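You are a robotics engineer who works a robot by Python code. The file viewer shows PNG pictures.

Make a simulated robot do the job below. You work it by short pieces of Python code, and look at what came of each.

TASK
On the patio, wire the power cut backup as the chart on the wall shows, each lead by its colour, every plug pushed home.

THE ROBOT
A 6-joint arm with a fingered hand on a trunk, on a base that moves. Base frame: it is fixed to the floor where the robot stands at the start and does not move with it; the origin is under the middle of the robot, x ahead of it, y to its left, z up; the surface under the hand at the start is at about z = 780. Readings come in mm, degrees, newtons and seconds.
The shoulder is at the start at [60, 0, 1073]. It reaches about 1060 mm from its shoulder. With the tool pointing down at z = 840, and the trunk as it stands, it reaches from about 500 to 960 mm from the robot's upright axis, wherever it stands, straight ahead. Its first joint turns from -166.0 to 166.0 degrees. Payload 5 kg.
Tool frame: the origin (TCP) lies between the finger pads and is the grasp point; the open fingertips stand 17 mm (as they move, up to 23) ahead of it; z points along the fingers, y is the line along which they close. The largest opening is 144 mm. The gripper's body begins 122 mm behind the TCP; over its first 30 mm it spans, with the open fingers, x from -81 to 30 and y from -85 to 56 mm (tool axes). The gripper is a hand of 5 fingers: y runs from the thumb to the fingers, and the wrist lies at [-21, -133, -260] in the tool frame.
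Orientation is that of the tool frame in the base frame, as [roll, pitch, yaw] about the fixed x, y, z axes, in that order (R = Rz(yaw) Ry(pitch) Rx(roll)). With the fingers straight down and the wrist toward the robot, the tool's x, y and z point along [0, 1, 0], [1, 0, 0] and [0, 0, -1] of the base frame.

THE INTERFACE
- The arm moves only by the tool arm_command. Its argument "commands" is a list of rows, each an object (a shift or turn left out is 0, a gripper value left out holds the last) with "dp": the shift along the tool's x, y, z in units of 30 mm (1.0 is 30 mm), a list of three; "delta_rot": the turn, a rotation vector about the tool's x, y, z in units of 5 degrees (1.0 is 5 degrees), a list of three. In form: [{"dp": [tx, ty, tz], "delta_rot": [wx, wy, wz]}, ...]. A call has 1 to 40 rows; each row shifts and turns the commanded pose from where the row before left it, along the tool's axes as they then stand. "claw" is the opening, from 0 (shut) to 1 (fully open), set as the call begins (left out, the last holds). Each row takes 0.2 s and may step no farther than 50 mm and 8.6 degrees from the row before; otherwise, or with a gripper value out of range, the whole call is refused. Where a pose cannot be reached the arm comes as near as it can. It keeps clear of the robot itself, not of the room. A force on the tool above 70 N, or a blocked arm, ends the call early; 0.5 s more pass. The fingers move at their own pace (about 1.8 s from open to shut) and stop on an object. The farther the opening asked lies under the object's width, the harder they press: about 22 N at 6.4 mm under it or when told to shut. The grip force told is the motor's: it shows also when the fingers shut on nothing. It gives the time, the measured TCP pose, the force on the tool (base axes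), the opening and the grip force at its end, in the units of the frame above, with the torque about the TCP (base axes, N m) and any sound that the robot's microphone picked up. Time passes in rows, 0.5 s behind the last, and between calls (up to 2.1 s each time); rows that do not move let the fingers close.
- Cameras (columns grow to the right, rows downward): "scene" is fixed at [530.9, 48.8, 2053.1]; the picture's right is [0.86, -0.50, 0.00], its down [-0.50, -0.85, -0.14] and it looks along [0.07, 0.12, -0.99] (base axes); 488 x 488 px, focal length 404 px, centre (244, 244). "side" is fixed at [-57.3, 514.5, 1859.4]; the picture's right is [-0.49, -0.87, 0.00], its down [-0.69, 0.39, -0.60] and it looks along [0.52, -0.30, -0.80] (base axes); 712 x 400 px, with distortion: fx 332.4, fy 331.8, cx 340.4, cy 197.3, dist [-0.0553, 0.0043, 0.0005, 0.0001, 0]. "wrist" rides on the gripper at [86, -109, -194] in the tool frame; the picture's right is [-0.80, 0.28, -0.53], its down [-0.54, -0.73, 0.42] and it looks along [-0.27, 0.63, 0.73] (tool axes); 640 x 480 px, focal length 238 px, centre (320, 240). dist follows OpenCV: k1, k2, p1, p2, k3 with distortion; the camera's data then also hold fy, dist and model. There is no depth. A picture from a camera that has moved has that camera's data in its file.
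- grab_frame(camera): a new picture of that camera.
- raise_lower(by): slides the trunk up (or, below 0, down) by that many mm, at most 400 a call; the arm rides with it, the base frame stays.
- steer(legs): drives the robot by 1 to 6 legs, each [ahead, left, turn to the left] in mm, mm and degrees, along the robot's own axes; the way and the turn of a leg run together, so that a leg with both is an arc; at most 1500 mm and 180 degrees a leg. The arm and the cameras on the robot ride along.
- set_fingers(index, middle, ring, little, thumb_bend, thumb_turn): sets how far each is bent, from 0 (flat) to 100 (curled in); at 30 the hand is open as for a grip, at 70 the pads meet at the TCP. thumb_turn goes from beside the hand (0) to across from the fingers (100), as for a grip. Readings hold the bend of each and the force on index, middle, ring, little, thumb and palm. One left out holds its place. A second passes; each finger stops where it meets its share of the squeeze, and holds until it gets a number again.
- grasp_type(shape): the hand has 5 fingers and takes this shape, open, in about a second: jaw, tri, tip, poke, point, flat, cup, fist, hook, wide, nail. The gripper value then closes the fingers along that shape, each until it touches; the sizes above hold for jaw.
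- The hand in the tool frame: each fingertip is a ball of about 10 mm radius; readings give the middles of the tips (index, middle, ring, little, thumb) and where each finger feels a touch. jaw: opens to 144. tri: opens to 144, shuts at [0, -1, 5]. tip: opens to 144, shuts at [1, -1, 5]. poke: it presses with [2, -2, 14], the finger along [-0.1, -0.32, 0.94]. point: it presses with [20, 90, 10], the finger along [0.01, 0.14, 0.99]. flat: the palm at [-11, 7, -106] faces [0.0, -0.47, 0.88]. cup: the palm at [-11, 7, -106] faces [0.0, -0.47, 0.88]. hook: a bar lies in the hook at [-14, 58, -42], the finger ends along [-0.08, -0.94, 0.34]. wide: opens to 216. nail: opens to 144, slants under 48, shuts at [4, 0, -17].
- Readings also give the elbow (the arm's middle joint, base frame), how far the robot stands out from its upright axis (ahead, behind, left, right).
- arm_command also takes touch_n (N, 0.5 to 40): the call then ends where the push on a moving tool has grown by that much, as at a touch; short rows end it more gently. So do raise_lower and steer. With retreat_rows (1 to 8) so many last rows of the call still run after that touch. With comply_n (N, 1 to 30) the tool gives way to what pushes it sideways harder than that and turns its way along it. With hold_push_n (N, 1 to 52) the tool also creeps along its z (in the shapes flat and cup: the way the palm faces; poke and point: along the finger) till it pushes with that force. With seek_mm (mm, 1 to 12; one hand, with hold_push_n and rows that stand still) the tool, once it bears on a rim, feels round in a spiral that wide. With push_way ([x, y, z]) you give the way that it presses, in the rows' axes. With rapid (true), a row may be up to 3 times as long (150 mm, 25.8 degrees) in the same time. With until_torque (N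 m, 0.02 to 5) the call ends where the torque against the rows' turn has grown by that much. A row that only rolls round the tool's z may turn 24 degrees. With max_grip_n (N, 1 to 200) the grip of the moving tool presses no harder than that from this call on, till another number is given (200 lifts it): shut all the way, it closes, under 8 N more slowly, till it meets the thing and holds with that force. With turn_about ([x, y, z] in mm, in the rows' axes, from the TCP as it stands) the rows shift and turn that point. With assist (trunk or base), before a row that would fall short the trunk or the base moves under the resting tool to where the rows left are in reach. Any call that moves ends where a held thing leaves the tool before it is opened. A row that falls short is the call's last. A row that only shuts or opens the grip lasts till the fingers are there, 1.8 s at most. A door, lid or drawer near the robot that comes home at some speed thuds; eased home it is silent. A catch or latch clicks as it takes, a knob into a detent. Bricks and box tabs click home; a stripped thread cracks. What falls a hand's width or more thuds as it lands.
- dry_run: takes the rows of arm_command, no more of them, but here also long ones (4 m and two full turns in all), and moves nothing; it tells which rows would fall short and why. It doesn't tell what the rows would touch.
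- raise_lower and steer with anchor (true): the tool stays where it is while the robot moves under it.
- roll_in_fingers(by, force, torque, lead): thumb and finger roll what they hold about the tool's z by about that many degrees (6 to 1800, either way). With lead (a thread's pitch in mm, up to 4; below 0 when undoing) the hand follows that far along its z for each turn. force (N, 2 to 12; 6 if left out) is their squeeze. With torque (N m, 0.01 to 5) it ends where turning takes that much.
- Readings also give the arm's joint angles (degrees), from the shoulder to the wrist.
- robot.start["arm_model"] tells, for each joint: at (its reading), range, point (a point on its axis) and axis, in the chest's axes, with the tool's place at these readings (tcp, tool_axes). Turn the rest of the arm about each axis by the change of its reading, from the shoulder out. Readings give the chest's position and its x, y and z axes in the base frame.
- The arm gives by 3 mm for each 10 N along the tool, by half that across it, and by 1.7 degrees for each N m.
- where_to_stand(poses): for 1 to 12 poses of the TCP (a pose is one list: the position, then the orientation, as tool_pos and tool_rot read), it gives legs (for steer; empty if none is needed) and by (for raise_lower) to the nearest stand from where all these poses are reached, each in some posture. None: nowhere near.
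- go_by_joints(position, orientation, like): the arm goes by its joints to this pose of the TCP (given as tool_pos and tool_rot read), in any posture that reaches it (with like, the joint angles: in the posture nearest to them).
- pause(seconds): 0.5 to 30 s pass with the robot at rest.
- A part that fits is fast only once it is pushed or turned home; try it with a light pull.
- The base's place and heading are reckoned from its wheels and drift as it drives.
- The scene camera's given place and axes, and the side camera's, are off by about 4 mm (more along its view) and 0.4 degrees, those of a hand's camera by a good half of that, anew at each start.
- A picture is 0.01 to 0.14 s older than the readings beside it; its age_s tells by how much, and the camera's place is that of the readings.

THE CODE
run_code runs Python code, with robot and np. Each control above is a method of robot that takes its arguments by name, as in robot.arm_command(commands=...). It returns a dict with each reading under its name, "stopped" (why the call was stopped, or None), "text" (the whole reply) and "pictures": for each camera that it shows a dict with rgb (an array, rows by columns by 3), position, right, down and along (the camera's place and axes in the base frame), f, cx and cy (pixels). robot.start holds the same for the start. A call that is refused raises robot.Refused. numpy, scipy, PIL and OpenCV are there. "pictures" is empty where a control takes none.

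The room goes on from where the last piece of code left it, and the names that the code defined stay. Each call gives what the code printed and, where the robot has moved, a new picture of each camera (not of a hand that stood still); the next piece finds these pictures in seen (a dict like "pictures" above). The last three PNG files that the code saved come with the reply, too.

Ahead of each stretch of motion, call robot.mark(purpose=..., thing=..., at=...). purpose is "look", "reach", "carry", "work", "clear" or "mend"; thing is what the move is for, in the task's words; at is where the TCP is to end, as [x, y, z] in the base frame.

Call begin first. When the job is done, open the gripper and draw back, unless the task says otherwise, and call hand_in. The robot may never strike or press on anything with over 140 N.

Request:
begin()

```text
The code runs in /workdir/runs/start0.
t: 0.0
tool_pos: [452.2, -251.5, 1055.8]
tool_rot: [-180.0, 0.0, 90.0]
force: [0.0, 0.0, 0.2]
ft_torque: [0.01, -0.01, 0.0]
finger_gap: 143.8
grasp_force: 0.1
shape: jaw
bend: [30.0, 30.0, 30.0, 30.0, 30.0, 97.0]
finger forces: [0.0, 0.1, 0.1, 0.1, 0.1, 0.0]
fingertips: [[9.3, 80.6, 5.0], [-15.9, 82.4, 5.9], [-38.6, 83.1, 0.4], [-61.0, 79.9, -25.9], [0.1, -83.2, 2.7]]
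joint angles: [46.6, -9.6, 0.0, 121.0, 21.7, 55.4, -81.3]
elbow: [48.0, 16.3, 1427.6]
trunk travel left (down, up): [-482.0, 108.0]
robot x, y, heading: [-2.1, 0.7, 0.2]
stands out: [560.0, 319.0, 319.0, 341.0]
chest position: [0.2, -0.1, 1075.4]
chest axes: [[1.0, 0.0, -0.0001], [0.0, 1.0, 0.0001], [0.0001, -0.0001, 1.0]]
at 0 s; pictures: scene, wrist, side
```

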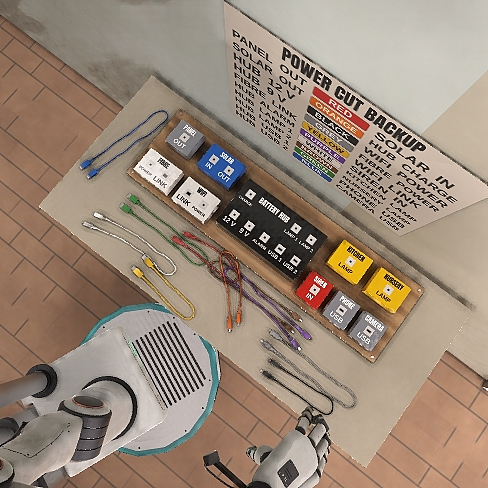

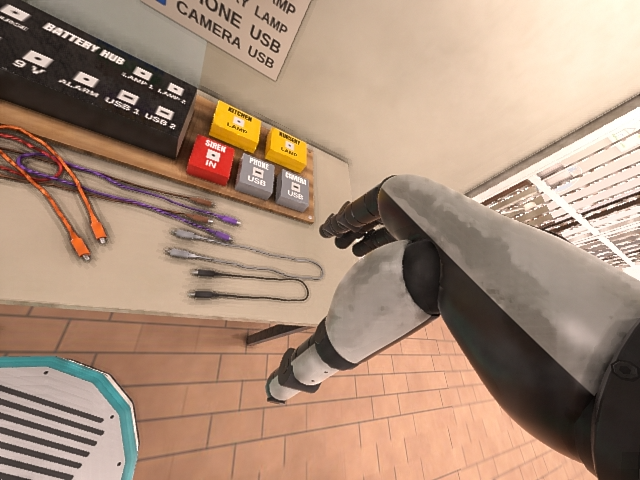

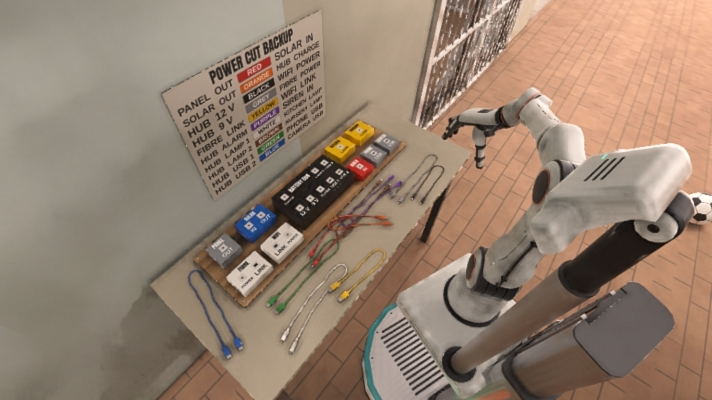

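```python
import cv2, numpy as np
from PIL import Image
print(robot.start.keys())
for k,v in robot.start.items():
    if k not in ('pictures','text'): print(k, v)
for c,p in robot.start['pictures'].items():
    print(c,{k:v for k,v in p.items() if k!='rgb'})
def up(img,box,s,name):
    x0,y0,x1,y1=box
    im=cv2.resize(img[y0:y1,x0:x1],None,fx=s,fy=s,interpolation=cv2.INTER_CUBIC)
    Image.fromarray(im).save(name)
P=robot.start['pictures']
up(P['scene']['rgb'],(60,80,440,440),3.5,'a.png')
up(P['side']['rgb'],(150,0,350,210),5,'b.png')
up(P['side']['rgb'],(170,110,470,380),4,'c.png')
```

```text
dict_keys(['stopped', 'text', 't', 'tool_pos', 'tool_rot', 'force', 'ft_torque', 'finger_gap', 'grasp_force', 'shape', 'bend', 'finger forces', 'fingertips', 'joint angles', 'elbow', 'trunk travel left (down, up)', 'robot x, y, heading', 'stands out', 'chest position', 'chest axes', 'pictures', 'arm_model'])
stopped None
t 0.0
tool_pos [452.2, -251.5, 1055.8]
tool_rot [-180.0, 0.0, 90.0]
force [0.0, 0.0, 0.2]
ft_torque [0.01, -0.01, 0.0]
finger_gap 143.8
grasp_force 0.1
shape jaw
bend [30.0, 30.0, 30.0, 30.0, 30.0, 97.0]
finger forces [0.0, 0.1, 0.1, 0.1, 0.1, 0.0]
fingertips [[9.3, 80.6, 5.0], [-15.9, 82.4, 5.9], [-38.6, 83.1, 0.4], [-61.0, 79.9, -25.9], [0.1, -83.2, 2.7]]
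joint angles [46.6, -9.6, 0.0, 121.0, 21.7, 55.4, -81.3]
elbow [48.0, 16.3, 1427.6]
trunk travel left (down, up) [-482.0, 108.0]
robot x, y, heading [-2.1, 0.7, 0.2]
stands out [560.0, 319.0, 319.0, 341.0]
chest position [0.2, -0.1, 1075.4]
chest axes [[1.0, 0.0, -0.0001], [0.0, 1.0, 0.0001], [0.0001, -0.0001, 1.0]]
arm_model {'at': [46.56, -9.59, 0.0, 120.95, 21.68, 55.36, -81.34], 'range': [[-164.0, 164.0], [-84.0, 118.0], [0.0, 0.0], [2.0, 147.0], [-164.0, 164.0], [-164.0, 164.0], [-172.0, 172.0]], 'point': [[59.9, 0.1, -173.1], [59.8, 0.1, -1.5], [47.7, 12.9, 103.2], [45.8, 14.9, 353.8], [139.7, -84.3, 342.5], [318.3, -272.9, 240.9], [360.5, -272.9, 185.0]], 'axis': [[0.0001, -0.0001, -1.0], [0.7261, 0.6876, 0.0001], [0.0, 0.0, 0.0], [0.7261, 0.6876, 0.0001], [0.6404, -0.6762, -0.3642], [0.9847, 0.1304, 0.1159], [0.6019, -0.0002, -0.7985]], 'slides': [False, False, False, False, False, False, False], 'tcp': [451.7, -251.7, -19.3], 'tool_axes': [[0.0, 1.0, -0.0002], [1.0, 0.0, 0.0002], [0.0002, -0.0002, -1.0]]}
scene {'position': array([ 530.9,   48.8, 2053.1]), 'right': array([ 0.8639, -0.5037,  0.    ]), 'down': array([-0.4985, -0.855 , -0.1431]), 'along': array([ 0.0721,  0.1236, -0.9897]), 'f': 404.2, 'cx': 244.0, 'cy': 244.0, 'age_s': 0.087}
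wrist {'position': array([ 342.6, -165.3, 1251.3]), 'right': array([ 0.2832, -0.7958,  0.5354]), 'down': array([-0.7261, -0.5426, -0.4224]), 'along': array([ 0.6266, -0.2691, -0.7314]), 'f': 237.9, 'cx': 320.0, 'cy': 240.0, 'age_s': 0.105}
side {'position': array([ -57.3,  514.5, 1859.4]), 'right': array([-0.4931, -0.87  ,  0.    ]), 'down': array([-0.6946,  0.3937, -0.6022]), 'along': array([ 0.5239, -0.2969, -0.7984]), 'f': 332.4, 'cx': 340.4, 'cy': 197.3, 'fy': 331.8, 'dist': array([-0.0553,  0.0043,  0.0005,  0.0001,  0.    ]), 'model': 'radial', 'age_s': 0.092}
at 0 s; pictures: a.png, b.png, c.png
```

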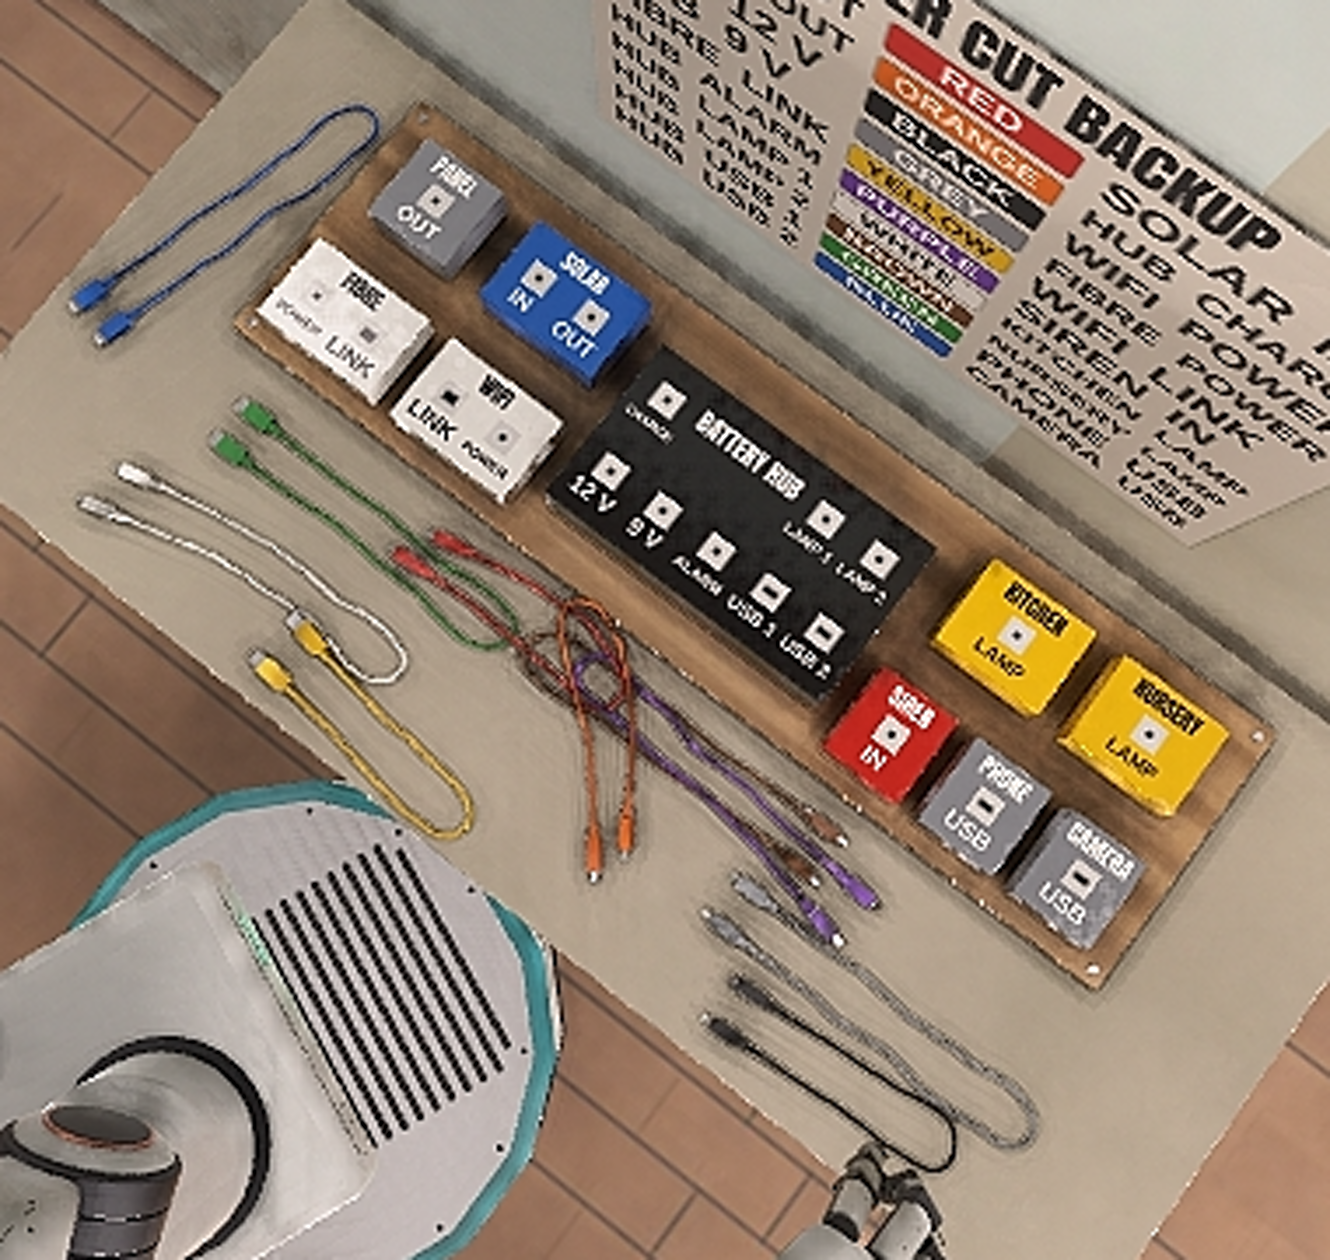

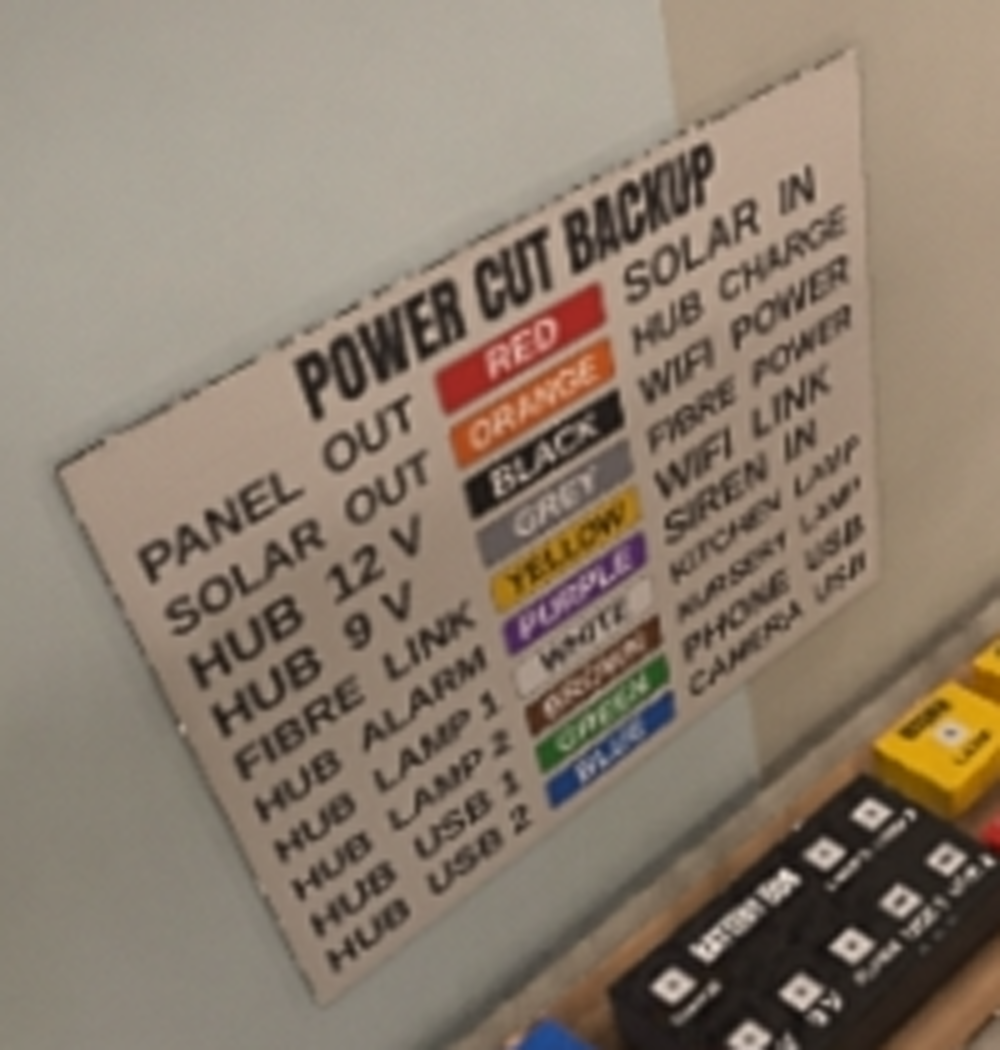

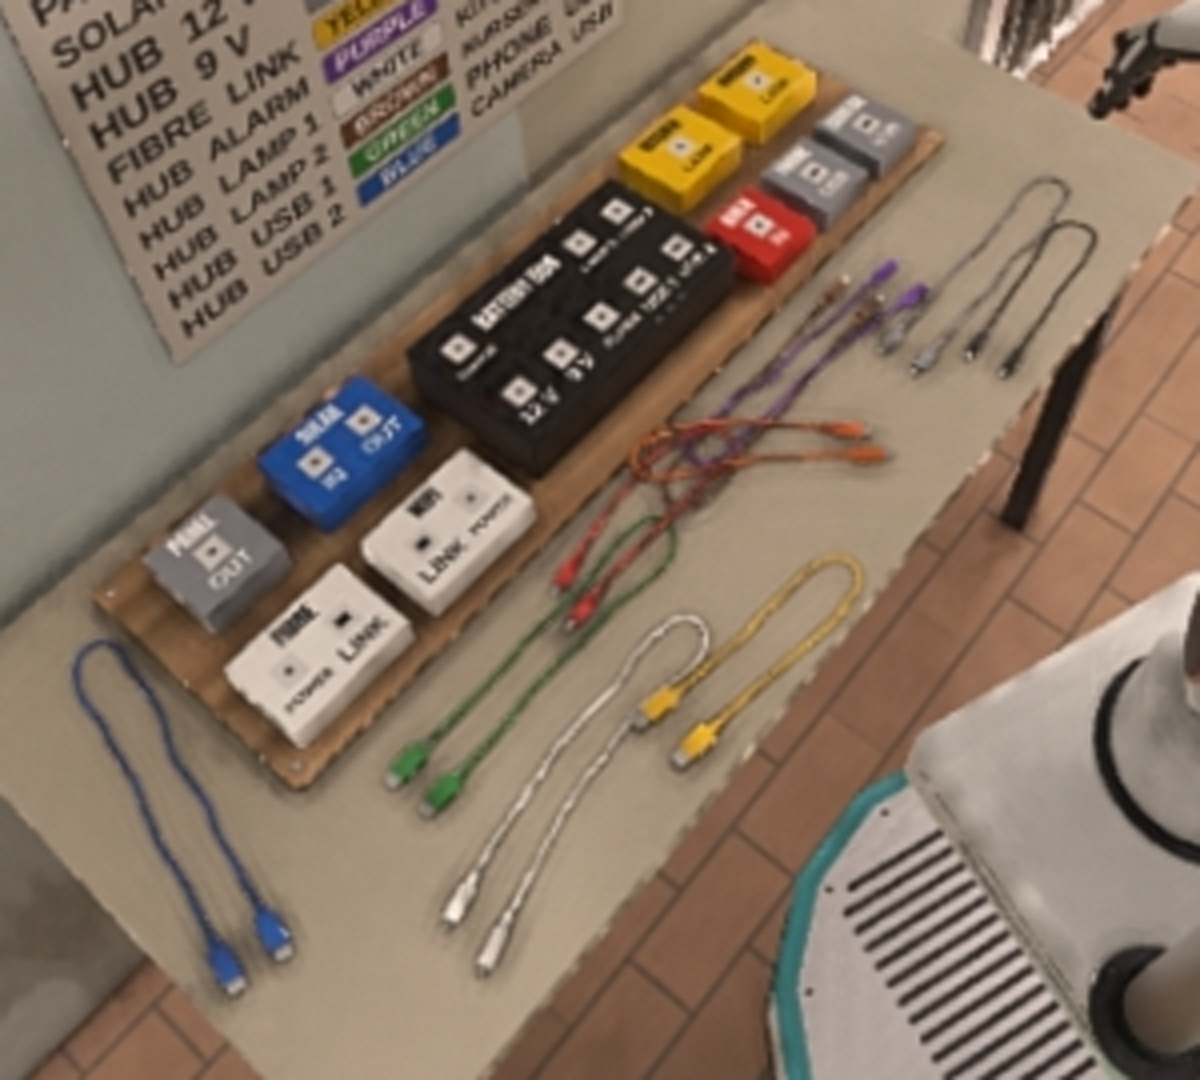

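```python
up(P['wrist']['rgb'],(0,0,340,320),4,'a.png')
up(P['wrist']['rgb'],(150,180,260,310),9,'b.png')
up(P['wrist']['rgb'],(240,140,640,480),3,'c.png')
print([m for m in dir(robot) if not m.startswith('_')])
print(robot.start['text'])
import os; print(os.listdir('.'))
```

```text
['Refused', 'start']
t: 0.0
tool_pos: [452.2, -251.5, 1055.8]
tool_rot: [-180.0, 0.0, 90.0]
force: [0.0, 0.0, 0.2]
ft_torque: [0.01, -0.01, 0.0]
finger_gap: 143.8
grasp_force: 0.1
shape: jaw
bend: [30.0, 30.0, 30.0, 30.0, 30.0, 97.0]
finger forces: [0.0, 0.1, 0.1, 0.1, 0.1, 0.0]
fingertips: [[9.3, 80.6, 5.0], [-15.9, 82.4, 5.9], [-38.6, 83.1, 0.4], [-61.0, 79.9, -25.9], [0.1, -83.2, 2.7]]
joint angles: [46.6, -9.6, 0.0, 121.0, 21.7, 55.4, -81.3]
elbow: [48.0, 16.3, 1427.6]
trunk travel left (down, up): [-482.0, 108.0]
robot x, y, heading: [-2.1, 0.7, 0.2]
stands out: [560.0, 319.0, 319.0, 341.0]
chest position: [0.2, -0.1, 1075.4]
chest axes: [[1.0, 0.0, -0.0001], [0.0, 1.0, 0.0001], [0.0001, -0.0001, 1.0]]
['now.json', '.link', '.new', 'a.png', '.mark', 'c.png', '.shown', 'printed.txt', 'pics', 'b.png']
at 0 s; pictures: a.png, b.png, c.png
```

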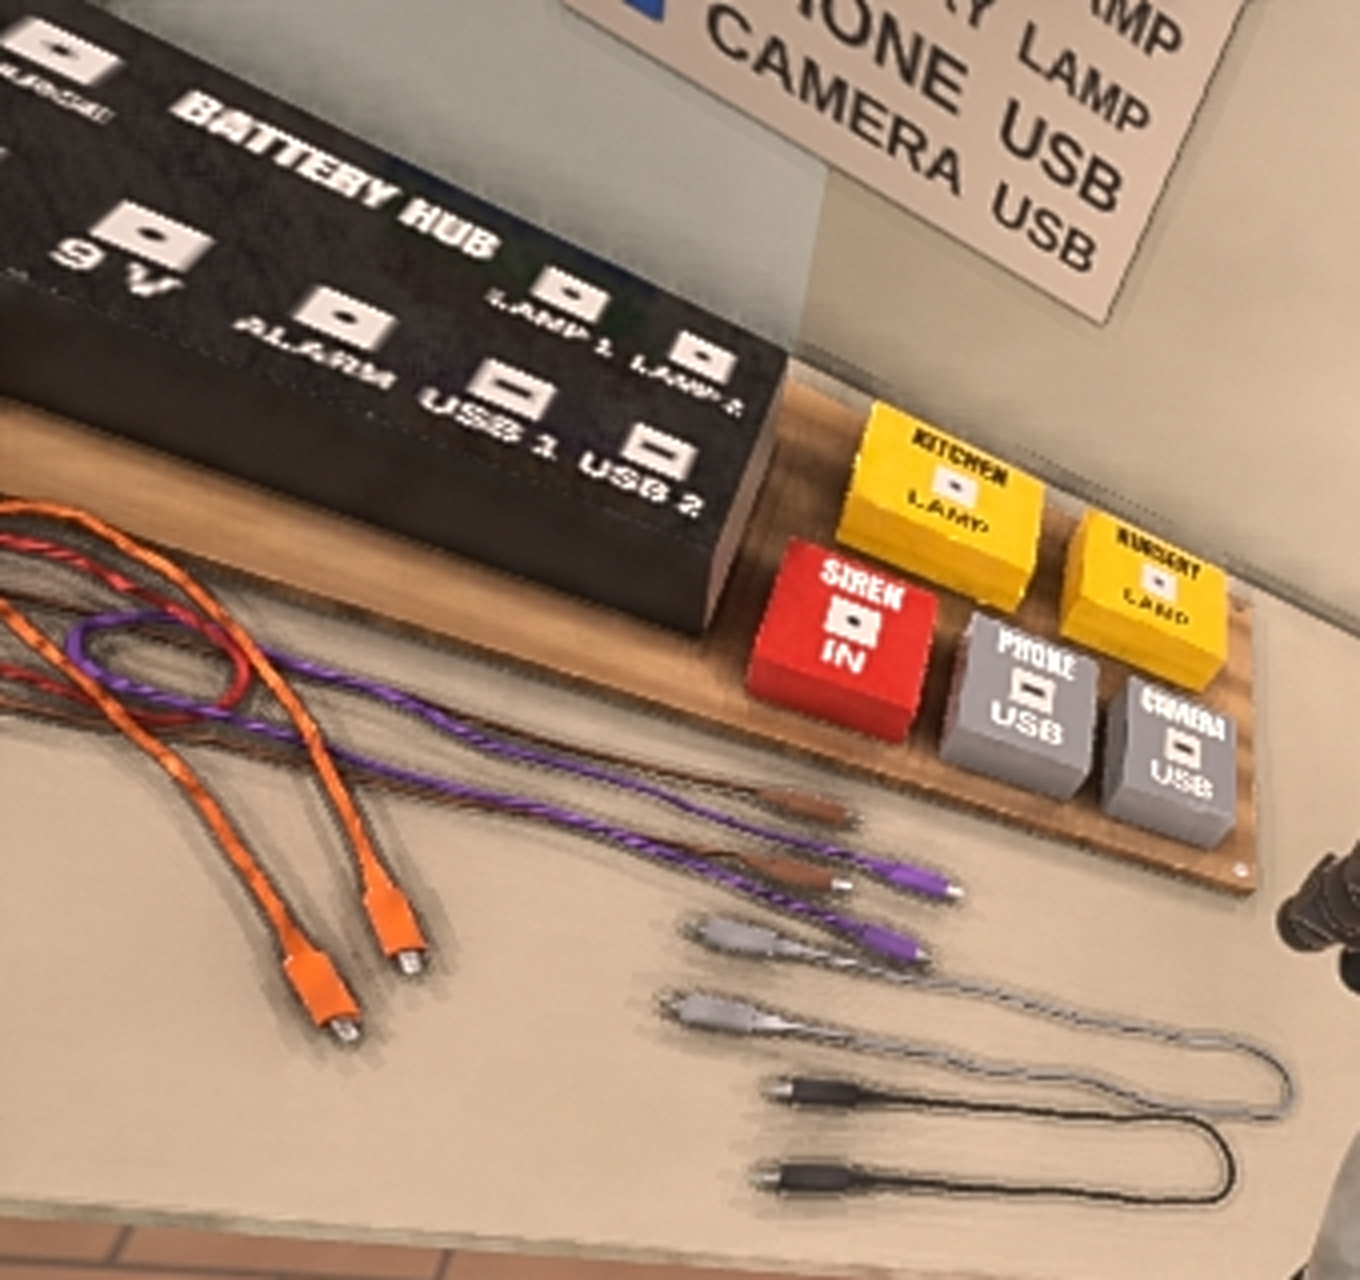

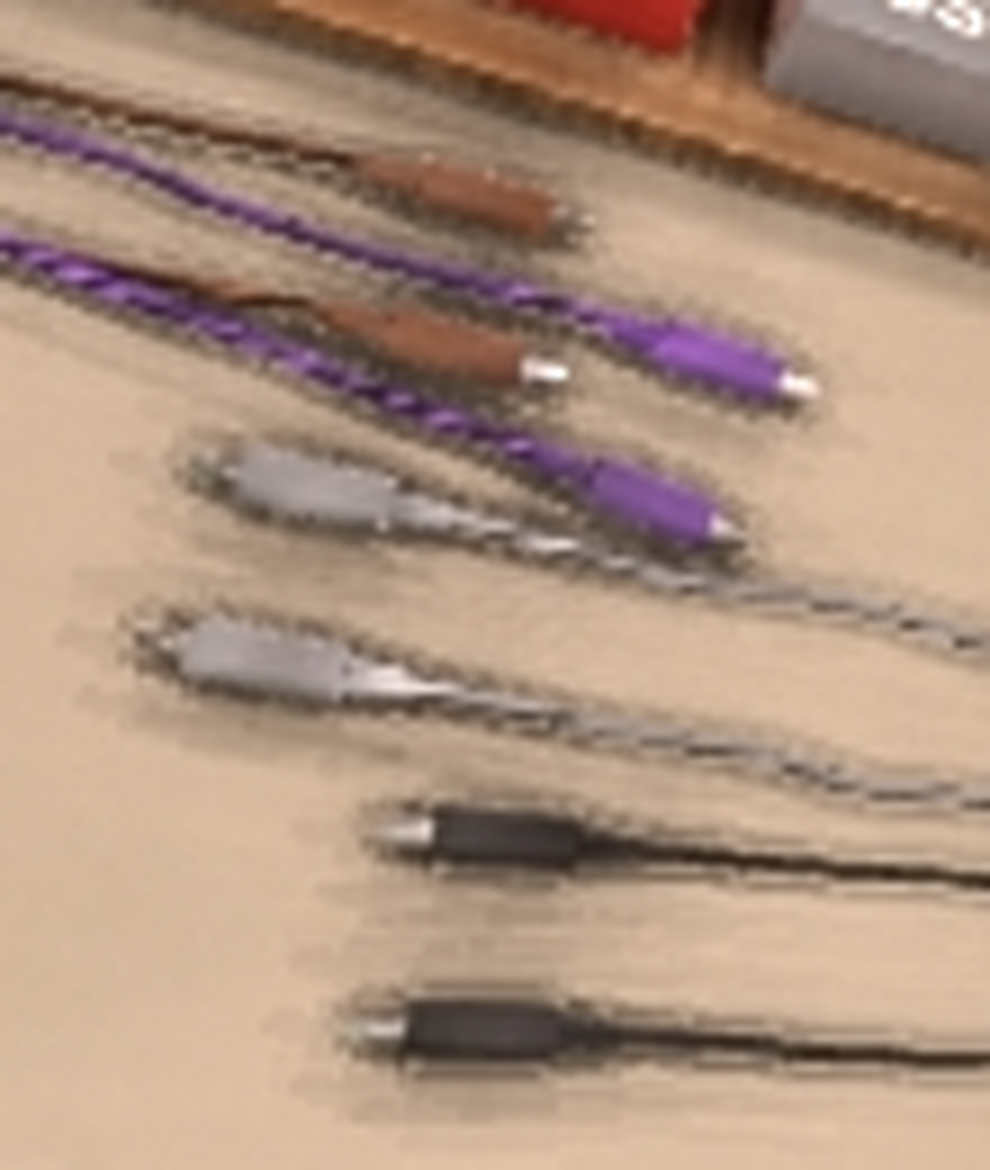

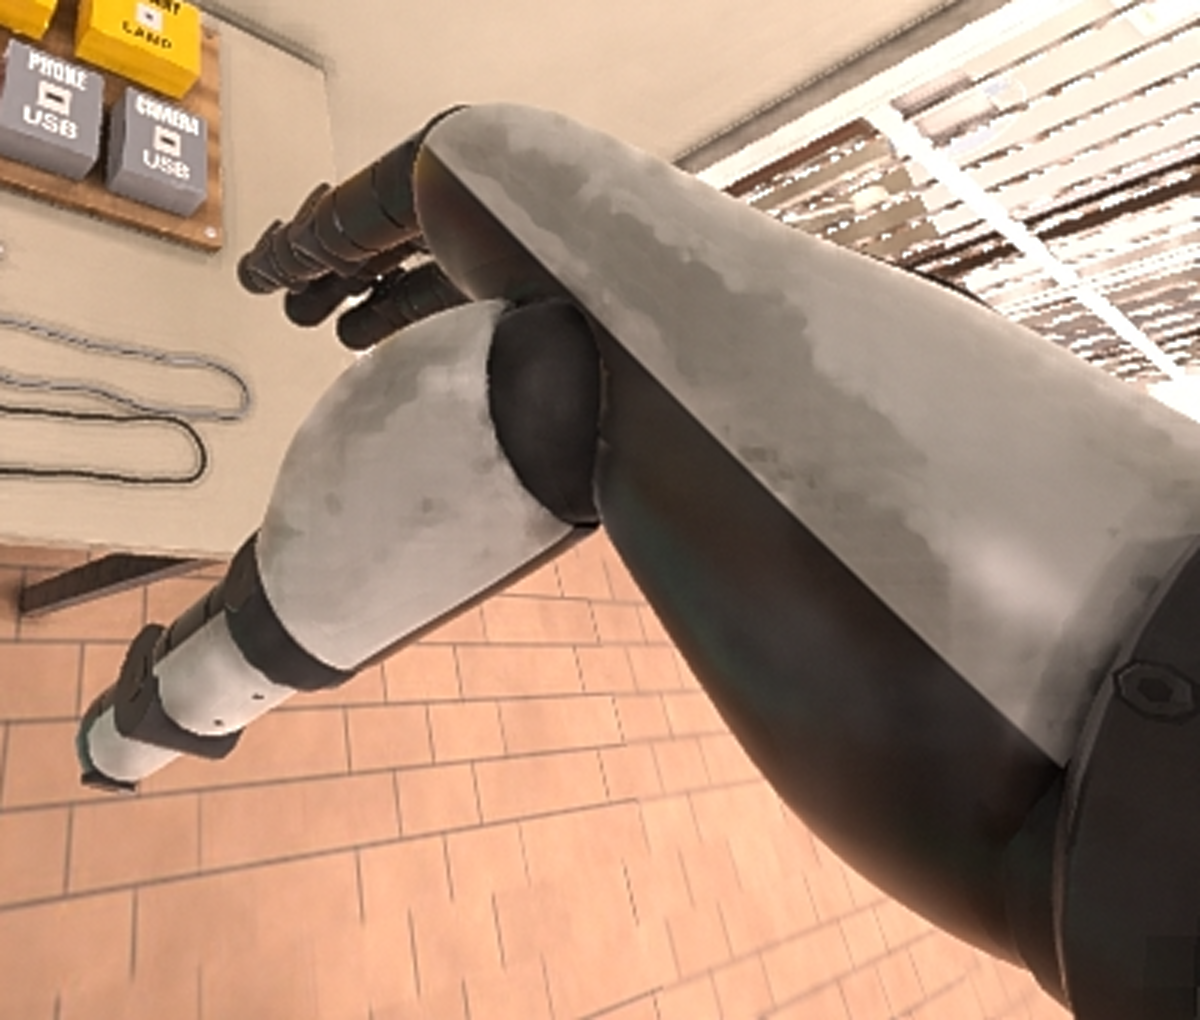

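```python
from scipy.spatial.transform import Rotation as Rot
from scipy.optimize import least_squares
np.set_printoptions(precision=2,suppress=True,linewidth=150)
def camR(c): return np.array([c['right'],c['down'],c['along']],float)
def proj(c,X):
    X=np.atleast_2d(np.array(X,float)); q=(X-c['position'])@camR(c).T
    x=q[:,0]/q[:,2]; y=q[:,1]/q[:,2]
    if 'dist' in c:
        k1,k2,p1,p2,k3=c['dist']; r2=x*x+y*y; g=1+k1*r2+k2*r2*r2+k3*r2**3
        x,y=x*g+2*p1*x*y+p2*(r2+2*x*x), y*g+p1*(r2+2*y*y)+2*p2*x*y
    out=np.c_[c['f']*x+c['cx'],c.get('fy',c['f'])*y+c['cy']]
    return out[0] if len(out)==1 else out
def ray(c,uv):
    if 'dist' in c:
        K=np.array([[c['f'],0,c['cx']],[0,c['fy'],c['cy']],[0,0,1.]])
        x,y=cv2.undistortPoints(np.array([[uv]],float),K,np.array(c['dist']))[0,0]
    else: x=(uv[0]-c['cx'])/c['f']; y=(uv[1]-c['cy'])/c['f']
    d=np.array([x,y,1])@camR(c); return d/np.linalg.norm(d)
def onz(c,uv,z):
    d=ray(c,uv); return c['position']+d*(z-c['position'][2])/d[2]
def tri(obs):
    A=np.zeros((3,3));b=np.zeros(3)
    for c,uv in obs:
        d=ray(c,uv);M=np.eye(3)-np.outer(d,d);A+=M;b+=M@c['position']
    X=np.linalg.solve(A,b)
    return X,[proj(c,X)-uv for c,uv in obs]
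sc=lambda X,Y:(60+X/3.5,80+Y/3.5)
sd=lambda X,Y:(170+X/4,110+Y/4)
wr=lambda X,Y:(X/4,Y/4)
S0={'PANEL':((436,200),(212,551),None),'SOLIN':((539,277),(316,462),None),'SOLOUT':((591,317),(363,420),None),
'FPOW':((318,295),(290,670),None),'FLINK':((367,334),(342,620),None),'WLINK':((450,395),(424,542),None),'WPOW':((503,437),(472,498),None),
'CHARGE':((667,399),(458,348),(60,48)),'12V':((610,470),(519,392),None),'9V':((662,510),(561,353),(153,235)),'ALARM':((716,551),(601,316),(345,317)),
'USB1':((769,592),(640,281),(512,388)),'USB2':((824,633),(677,247),(660,449)),'LAMP1':((825,519),(580,244),(571,293)),'LAMP2':((879,559),(617,211),(703,356)),
'SIREN':((890,734),(759,224),(853,621)),'PHONE':((986,806),(816,173),(1033,689)),'CAMERA':((1080,879),(867,123),(1183,748)),'KITCHEN':((1016,635),(681,147),(955,485)),'NURSERY':((1149,734),(759,79),(1158,582))}
SK={}
for k,(a,b,c) in S0.items():
    obs=[(P['scene'],sc(*a)),(P['side'],sd(*b))]
    X,r=tri(obs); s=f'{k:8s} {X} {r[0]}'
    if c is not None:
        X3,r3=tri(obs+[(P['wrist'],wr(*c))]); s+=f'  3: {X3} {r3}'
    SK[k]=X
    print(s)
# plug tips
T0={'orA':((594,880),(890,455),(347,1035)),'orB':((625,858),(873,433),(412,970)),'puA':((880,906),(898,260),(963,892)),'puB':((842,943),(930,286),(932,960)),
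'bkA':((728,980),(968,360),(768,1088)),'bkB':((700,1016),(1003,377),(755,1176)),'blA':((73,311),(238,993),None),'blB':((97,343),(285,958),None),'whA':((112,465),(447,928),None)}
for k,(a,b,c) in T0.items():
    obs=[(P['scene'],sc(*a)),(P['side'],sd(*b))]
    if c is not None: obs+=[(P['wrist'],wr(*c))]
    print(k,*tri(obs))
for nm,a in {'tab1':(310,0),'tabfront1':(0,505),'tabfront2':(860,1165),'b1':(420,100),'b2':(235,325),'b3':(1095,990),'b4':(1278,730)}.items(): print(nm,onz(P['scene'],sc(*a),780))
```

```text
PANEL    [631.23 598.11 823.19] [ 0.   -0.63]
SOLIN    [675.68 486.03 822.14] [ 0.01 -0.17]
SOLOUT   [698.03 430.33 821.72] [ 0.03 -0.37]
FPOW     [494.98 576.2  815.35] [ 0.01 -0.62]
FLINK    [516.01 521.17 816.44] [ 0.02 -0.67]
WLINK    [552.24 431.54 817.54] [ 0.01 -0.05]
WPOW     [574.67 375.02 813.94] [ 0.02 -0.14]
CHARGE   [714.31 323.25 846.34] [0.01 0.06]  3: [710.95 323.47 857.69] [array([-0.92, -0.45]), array([-0.15, -1.17]), array([0.6 , 2.86])]
12V      [639.56 293.94 844.88] [ 0.02 -0.05]
9V       [660.5  240.02 846.04] [0.01 0.06]  3: [657.82 241.03 856.86] [array([-0.88, -0.46]), array([-0.18, -1.12]), array([0.52, 2.67])]
ALARM    [682.78 185.58 844.61] [0.01 0.06]  3: [679.39 187.33 856.56] [array([-1.06, -0.51]), array([-0.2 , -1.16]), array([0.71, 2.6 ])]
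USB1     [703.76 131.47 844.25] [-0.01  0.2 ]  3: [700.17 133.79 856.72] [array([-1.07, -0.4 ]), array([-0.33, -1.23]), array([0.42, 2.49])]
USB2     [726.25  76.98 842.83] [-0.02  0.34]  3: [721.98  80.23 856.91] [array([-1.22, -0.36]), array([-0.45, -1.37]), array([0.35, 2.57])]
LAMP1    [778.44 161.33 843.33] [-0.03  0.42]  3: [773.99 163.2  856.76] [array([-1.05, -0.18]), array([-0.44, -1.38]), array([0.02, 2.5 ])]
LAMP2    [800.26 107.48 843.71] [-0.04  0.52]  3: [795.57 109.96 856.82] [array([-1.09, -0.07]), array([-0.51, -1.31]), array([0.08, 2.22])]
SIREN    [734.52 -27.1  813.5 ] [-0.04  0.47]  3: [730.81 -23.   826.11] [array([-1.08, -0.22]), array([-0.57, -1.15]), array([0.26, 1.99])]
PHONE    [ 773.92 -123.63  807.54] [-0.09  0.98]  3: [ 768.55 -116.8   824.65] [array([-1.46,  0.03]), array([-1.02, -1.53]), array([0.21, 2.43])]
CAMERA   [ 810.4  -216.58  809.66] [-0.08  0.97]  3: [ 805.45 -209.53  824.43] [array([-1.25,  0.09]), array([-0.96, -1.28]), array([0.13, 1.95])]
KITCHEN  [874.17  -9.86 816.92] [-0.07  0.79]  3: [868.07  -5.67 832.03] [array([-1.21,  0.12]), array([-0.7, -1.4]), array([-0.07,  1.97])]
NURSERY  [ 925.95 -141.7   819.45] [-0.12  1.27]  3: [ 919.79 -136.14  832.61] [array([-1.31,  0.57]), array([-1.03, -1.12]), array([0.25, 1.49])]
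orA [446.35   0.12 780.56] [array([-1.44, -1.27]), array([-0.38, -1.21]), array([2.2 , 3.26])]
orB [477.67   1.69 781.06] [array([-1.77, -0.63]), array([-1.05, -1.5 ]), array([2.19, 3.67])]
puA [ 651.74 -150.19  777.16] [array([-1.1 , -0.05]), array([-1.15, -1.38]), array([0.16, 2.64])]
puB [ 605.98 -159.28  775.5 ] [array([-1.45, -0.39]), array([-1.26, -1.36]), array([0.97, 3.01])]
bkA [ 504.01 -133.74  778.46] [array([-1.55, -1.02]), array([-1.04, -1.26]), array([1.82, 3.48])]
bkB [ 467.86 -150.07  778.75] [array([-1.01, -0.37]), array([-1.13, -0.91]), array([1.17, 2.86])]
blA [287.29 703.4  765.17] [array([-0.04, -1.57]), array([1.68, 0.24])]
blB [293.2  662.44 768.15] [array([-0.01, -1.54]), array([1.62, 0.24])]
whA [252.34 545.39 775.71] [array([ 0.05, -0.72]), array([0.74, 0.13])]
tab1 [627.1  854.26 780.  ]
tabfront1 [146.33 559.99 780.  ]
tabfront2 [ 525.75 -327.85  780.  ]
b1 [669.24 710.97 780.  ]
b2 [412.21 602.79 780.  ]
b3 [ 778.81 -307.05  780.  ]
b4 [1042.79 -199.89  780.  ]
at 0 s; pictures: none, as the robot has not moved
```

```python
def adj(c,p):
    c2=dict(c); R=Rot.from_rotvec(np.radians(p[3:6])).as_matrix()
    c2['position']=c['position']+p[:3]
    for k in ('right','down','along'): c2[k]=R@c[k]
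    return c2
pts={**S0,**T0}; names=list(pts)
X0=np.array([tri([(P['scene'],sc(*pts[k][0])),(P['side'],sd(*pts[k][1]))])[0] for k in names])
hub=['CHARGE','12V','9V','ALARM','USB1','USB2','LAMP1','LAMP2']
def res(v):
    cs=adj(P['scene'],v[:6]);cd=adj(P['side'],v[6:12]);cw=adj(P['wrist'],v[12:18]);X=v[18:].reshape(-1,3);r=[]
    for k,x in zip(names,X):
        a,b,c=pts[k]; s=0.3 if k in S0 else 0.7
        r+=list((proj(cs,x)-sc(*a))/s)+list((proj(cd,x)-sd(*b))/s)
        if c: r+=list((proj(cw,x)-wr(*c))/s)
        if k in T0: r.append((x[2]-786)/3)
        if k in hub: r.append((x[2]-X[names.index('9V')][2])/0.3)
    r+=list(v[:3]/4)+list(v[3:6]/0.4)+list(v[6:9]/4)+list(v[9:12]/0.4)+list(v[12:15]/2.3)+list(v[15:18]/0.23)
    return np.array(r)
o=least_squares(res,np.r_[np.zeros(18),X0.ravel()]); v=o.x
print(v[:18].reshape(3,6),o.cost)
dS,dD=v[:6],v[6:12]
CS=adj(P['scene'],dS);CD=adj(P['side'],dD)
X=v[18:].reshape(-1,3); SK={k:x for k,x in zip(names,X) if k in S0}
uu=SK['USB2']-SK['12V'];uu[2]=0;uu/=np.linalg.norm(uu); nn=np.array([-uu[1],uu[0],0]); ZZ=np.array([0,0,1.])
print(uu,nn,np.degrees(np.arctan2(nn[1],nn[0])))
for k,x in zip(names,X): print(k,x,'u,n',round(x@uu,1),round(x@nn,1))
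def rect(c,z,u0,u1,n0,n1,s,grid=50,img=None):
    U,N=np.meshgrid(u0+(np.arange(int((u1-u0)*s))+.5)/s,n1-(np.arange(int((n1-n0)*s))+.5)/s)
    Xs=U.ravel()[:,None]*uu+N.ravel()[:,None]*nn+z*ZZ
    q=proj(c,Xs).reshape(U.shape+(2,)).astype(np.float32)-0.5
    im=cv2.remap(c['rgb'] if img is None else img,q[...,0],q[...,1],cv2.INTER_CUBIC)
    if grid:
        for a in np.arange(np.ceil(u0/grid)*grid,u1,grid):
            x=int((a-u0)*s); cv2.line(im,(x,0),(x,8),(0,0,255),1); cv2.putText(im,str(int(a)),(x-12,20),0,0.4,(0,0,255),1)
            for b in np.arange(np.ceil(n0/grid)*grid,n1,grid): cv2.drawMarker(im,(x,int((n1-b)*s)),(0,255,255),0,5,1)
        for b in np.arange(np.ceil(n0/grid)*grid,n1,grid):
            y=int((n1-b)*s); cv2.putText(im,str(int(b)),(2,y+4),0,0.4,(0,0,255),1)
    return im
def save(im,name): Image.fromarray(im).save(name)
save(rect(CS,786,-600,650,300,950,1.3),'a.png')
CW0=adj(P['wrist'],v[12:18])
save(rect(CW0,786,-50,450,350,650,3.2),'b.png')
```

```text
[[-0.32  0.44  2.43  0.29  0.07 -0.36]
 [ 1.47 -0.77 -1.27 -0.09 -0.22  0.32]
 [-0.38  0.11 -0.47 -0.    0.08  0.04]] 14.242696160594248
[ 0.37 -0.93  0.  ] [0.93 0.37 0.  ] 21.66892723917576
PANEL [631.47 600.16 833.29] u,n -324.6 808.4
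SOLIN [675.29 488.65 833.09] u,n -204.8 808.0
SOLOUT [697.23 433.16 832.93] u,n -145.1 807.9
FPOW [495.46 577.94 827.63] u,n -354.2 673.8
FLINK [516.2  523.28 828.92] u,n -295.7 672.9
WLINK [552.01 434.39 830.62] u,n -199.9 673.4
WPOW [574.09 378.3  827.35] u,n -139.6 673.2
CHARGE [712.86 327.3  857.91] u,n -40.9 783.3
12V [638.34 297.81 857.84] u,n -41.1 703.2
9V [659.19 243.98 857.84] u,n 16.7 702.7
ALARM [680.51 190.33 857.8 ] u,n 74.4 702.7
USB1 [701.51 136.79 857.84] u,n 131.9 702.4
USB2 [723.54  83.39 857.9 ] u,n 189.7 703.2
LAMP1 [775.84 166.2  857.84] u,n 132.0 782.4
LAMP2 [797.26 112.91 857.83] u,n 189.5 782.6
SIREN [731.44 -20.09 828.03] u,n 288.8 672.3
PHONE [ 768.77 -113.32  828.12] u,n 389.2 672.6
CAMERA [ 804.75 -205.69  828.3 ] u,n 488.3 671.9
KITCHEN [869.46  -2.78 833.48] u,n 323.6 807.0
NURSERY [ 920.89 -132.94  833.68] u,n 463.6 806.7
orA [446.47   3.37 786.37] u,n 161.7 416.2
orB [478.03   5.49 786.63] u,n 171.4 446.3
puA [ 650.44 -145.99  785.  ] u,n 375.8 550.6
puB [ 604.28 -154.28  785.  ] u,n 366.5 504.6
bkA [ 503.48 -128.76  786.93] u,n 305.6 420.4
bkB [ 467.71 -145.59  786.65] u,n 308.0 380.9
blA [289.03 702.36 784.36] u,n -546.0 527.9
blB [295.04 662.44 785.26] u,n -506.7 518.8
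whA [254.8  547.42 787.95] u,n -414.6 438.9
at 0 s; pictures: a.png, b.png
```

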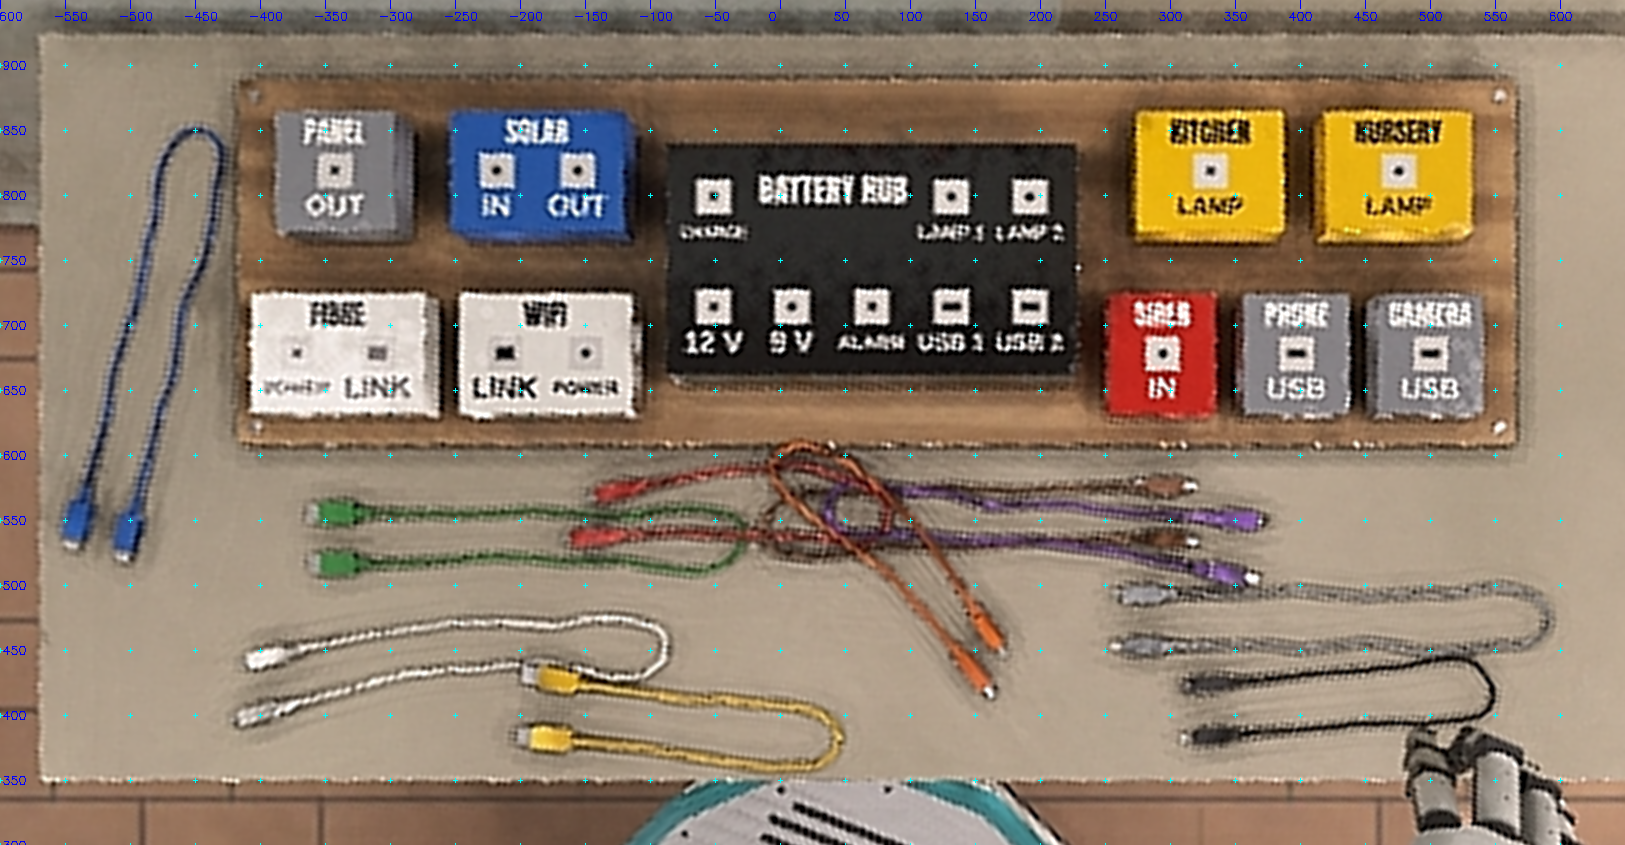

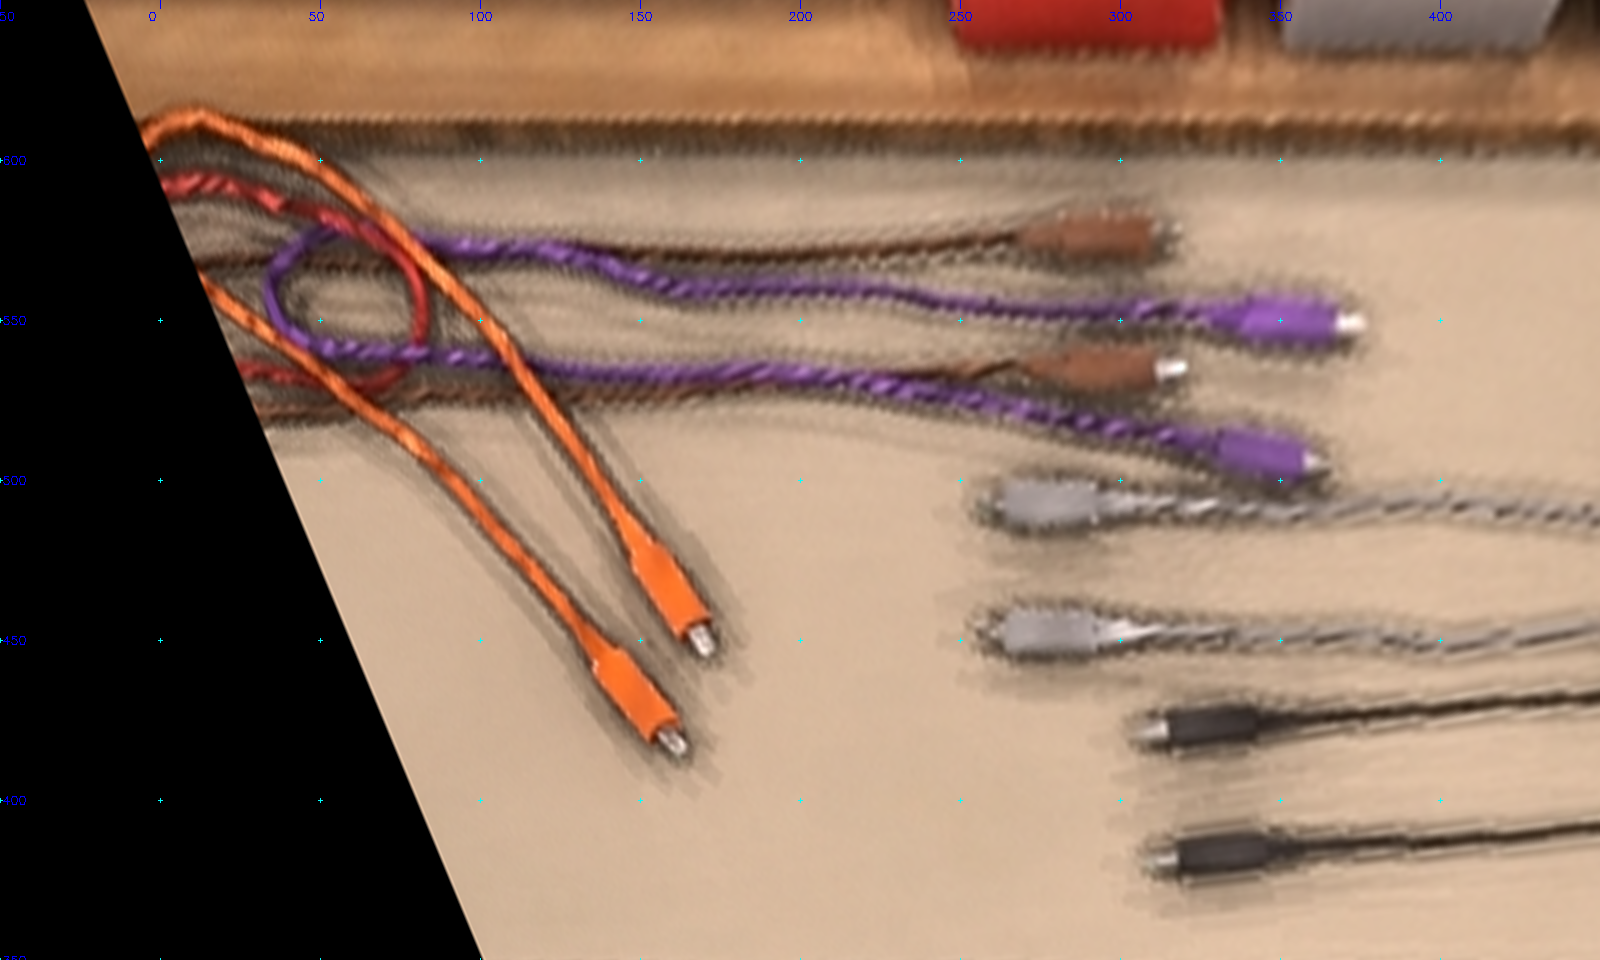

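```python
def show(r,keys=('stopped','t','tool_pos','tool_rot','force','ft_torque','finger_gap','grasp_force','bend','finger forces','fingertips','joint angles')):
    print(r['text'])
robot.mark(purpose='reach',thing='orange lead, first plug',at=[455,15,792])
r=robot.grasp_type(shape='tip'); show(r)
f={c:robot.grab_frame(camera=c) for c in ('wrist','scene','side')}
print(f['wrist'].keys())
G=lambda c: robot.grab_frame(camera=c)['pictures'][c]
w=f['wrist']['pictures']['wrist']; s_=f['scene']['pictures']['scene']; d_=f['side']['pictures']['side']
up(w['rgb'],(240,140,520,430),3.5,'a.png'); up(s_['rgb'],(190,390,350,488),7,'b.png'); up(d_['rgb'],(425,70,585,190),7,'c.png')
```

```text
t: 0.9
tool_pos: [450.8, -252.4, 1057.5]
tool_rot: [-180.0, 0.1, 89.9]
force: [0.1, 0.5, 0.6]
ft_torque: [0.02, 0.0, 0.0]
finger_gap: 139.9
grasp_force: 0.1
shape: tip
bend: [32.0, 90.0, 94.0, 93.0, 31.0, 97.0]
finger forces: [0.0, 0.0, 0.0, 0.1, 0.1, 0.1]
fingertips: [[-0.3, 76.0, 6.0], [-13.2, -4.3, -59.7], [-35.6, -9.4, -76.0], [-51.4, -14.4, -80.2], [0.1, -83.2, 2.7]]
joint angles: [46.5, -9.7, 0.0, 120.9, 21.6, 55.3, -81.2]
elbow: [44.0, 14.2, 1427.5]
trunk travel left (down, up): [-482.0, 108.0]
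robot x, y, heading: [-2.1, 0.7, 0.2]
stands out: [542.0, 319.0, 319.0, 341.0]
chest position: [0.1, -0.1, 1075.4]
chest axes: [[1.0, 0.0, -0.0001], [0.0, 1.0, 0.0001], [0.0001, -0.0001, 1.0]]
dict_keys(['stopped', 'text', 'taken', 'pictures'])
at 1 s; pictures: scene, wrist, side, a.png, b.png, c.png
```

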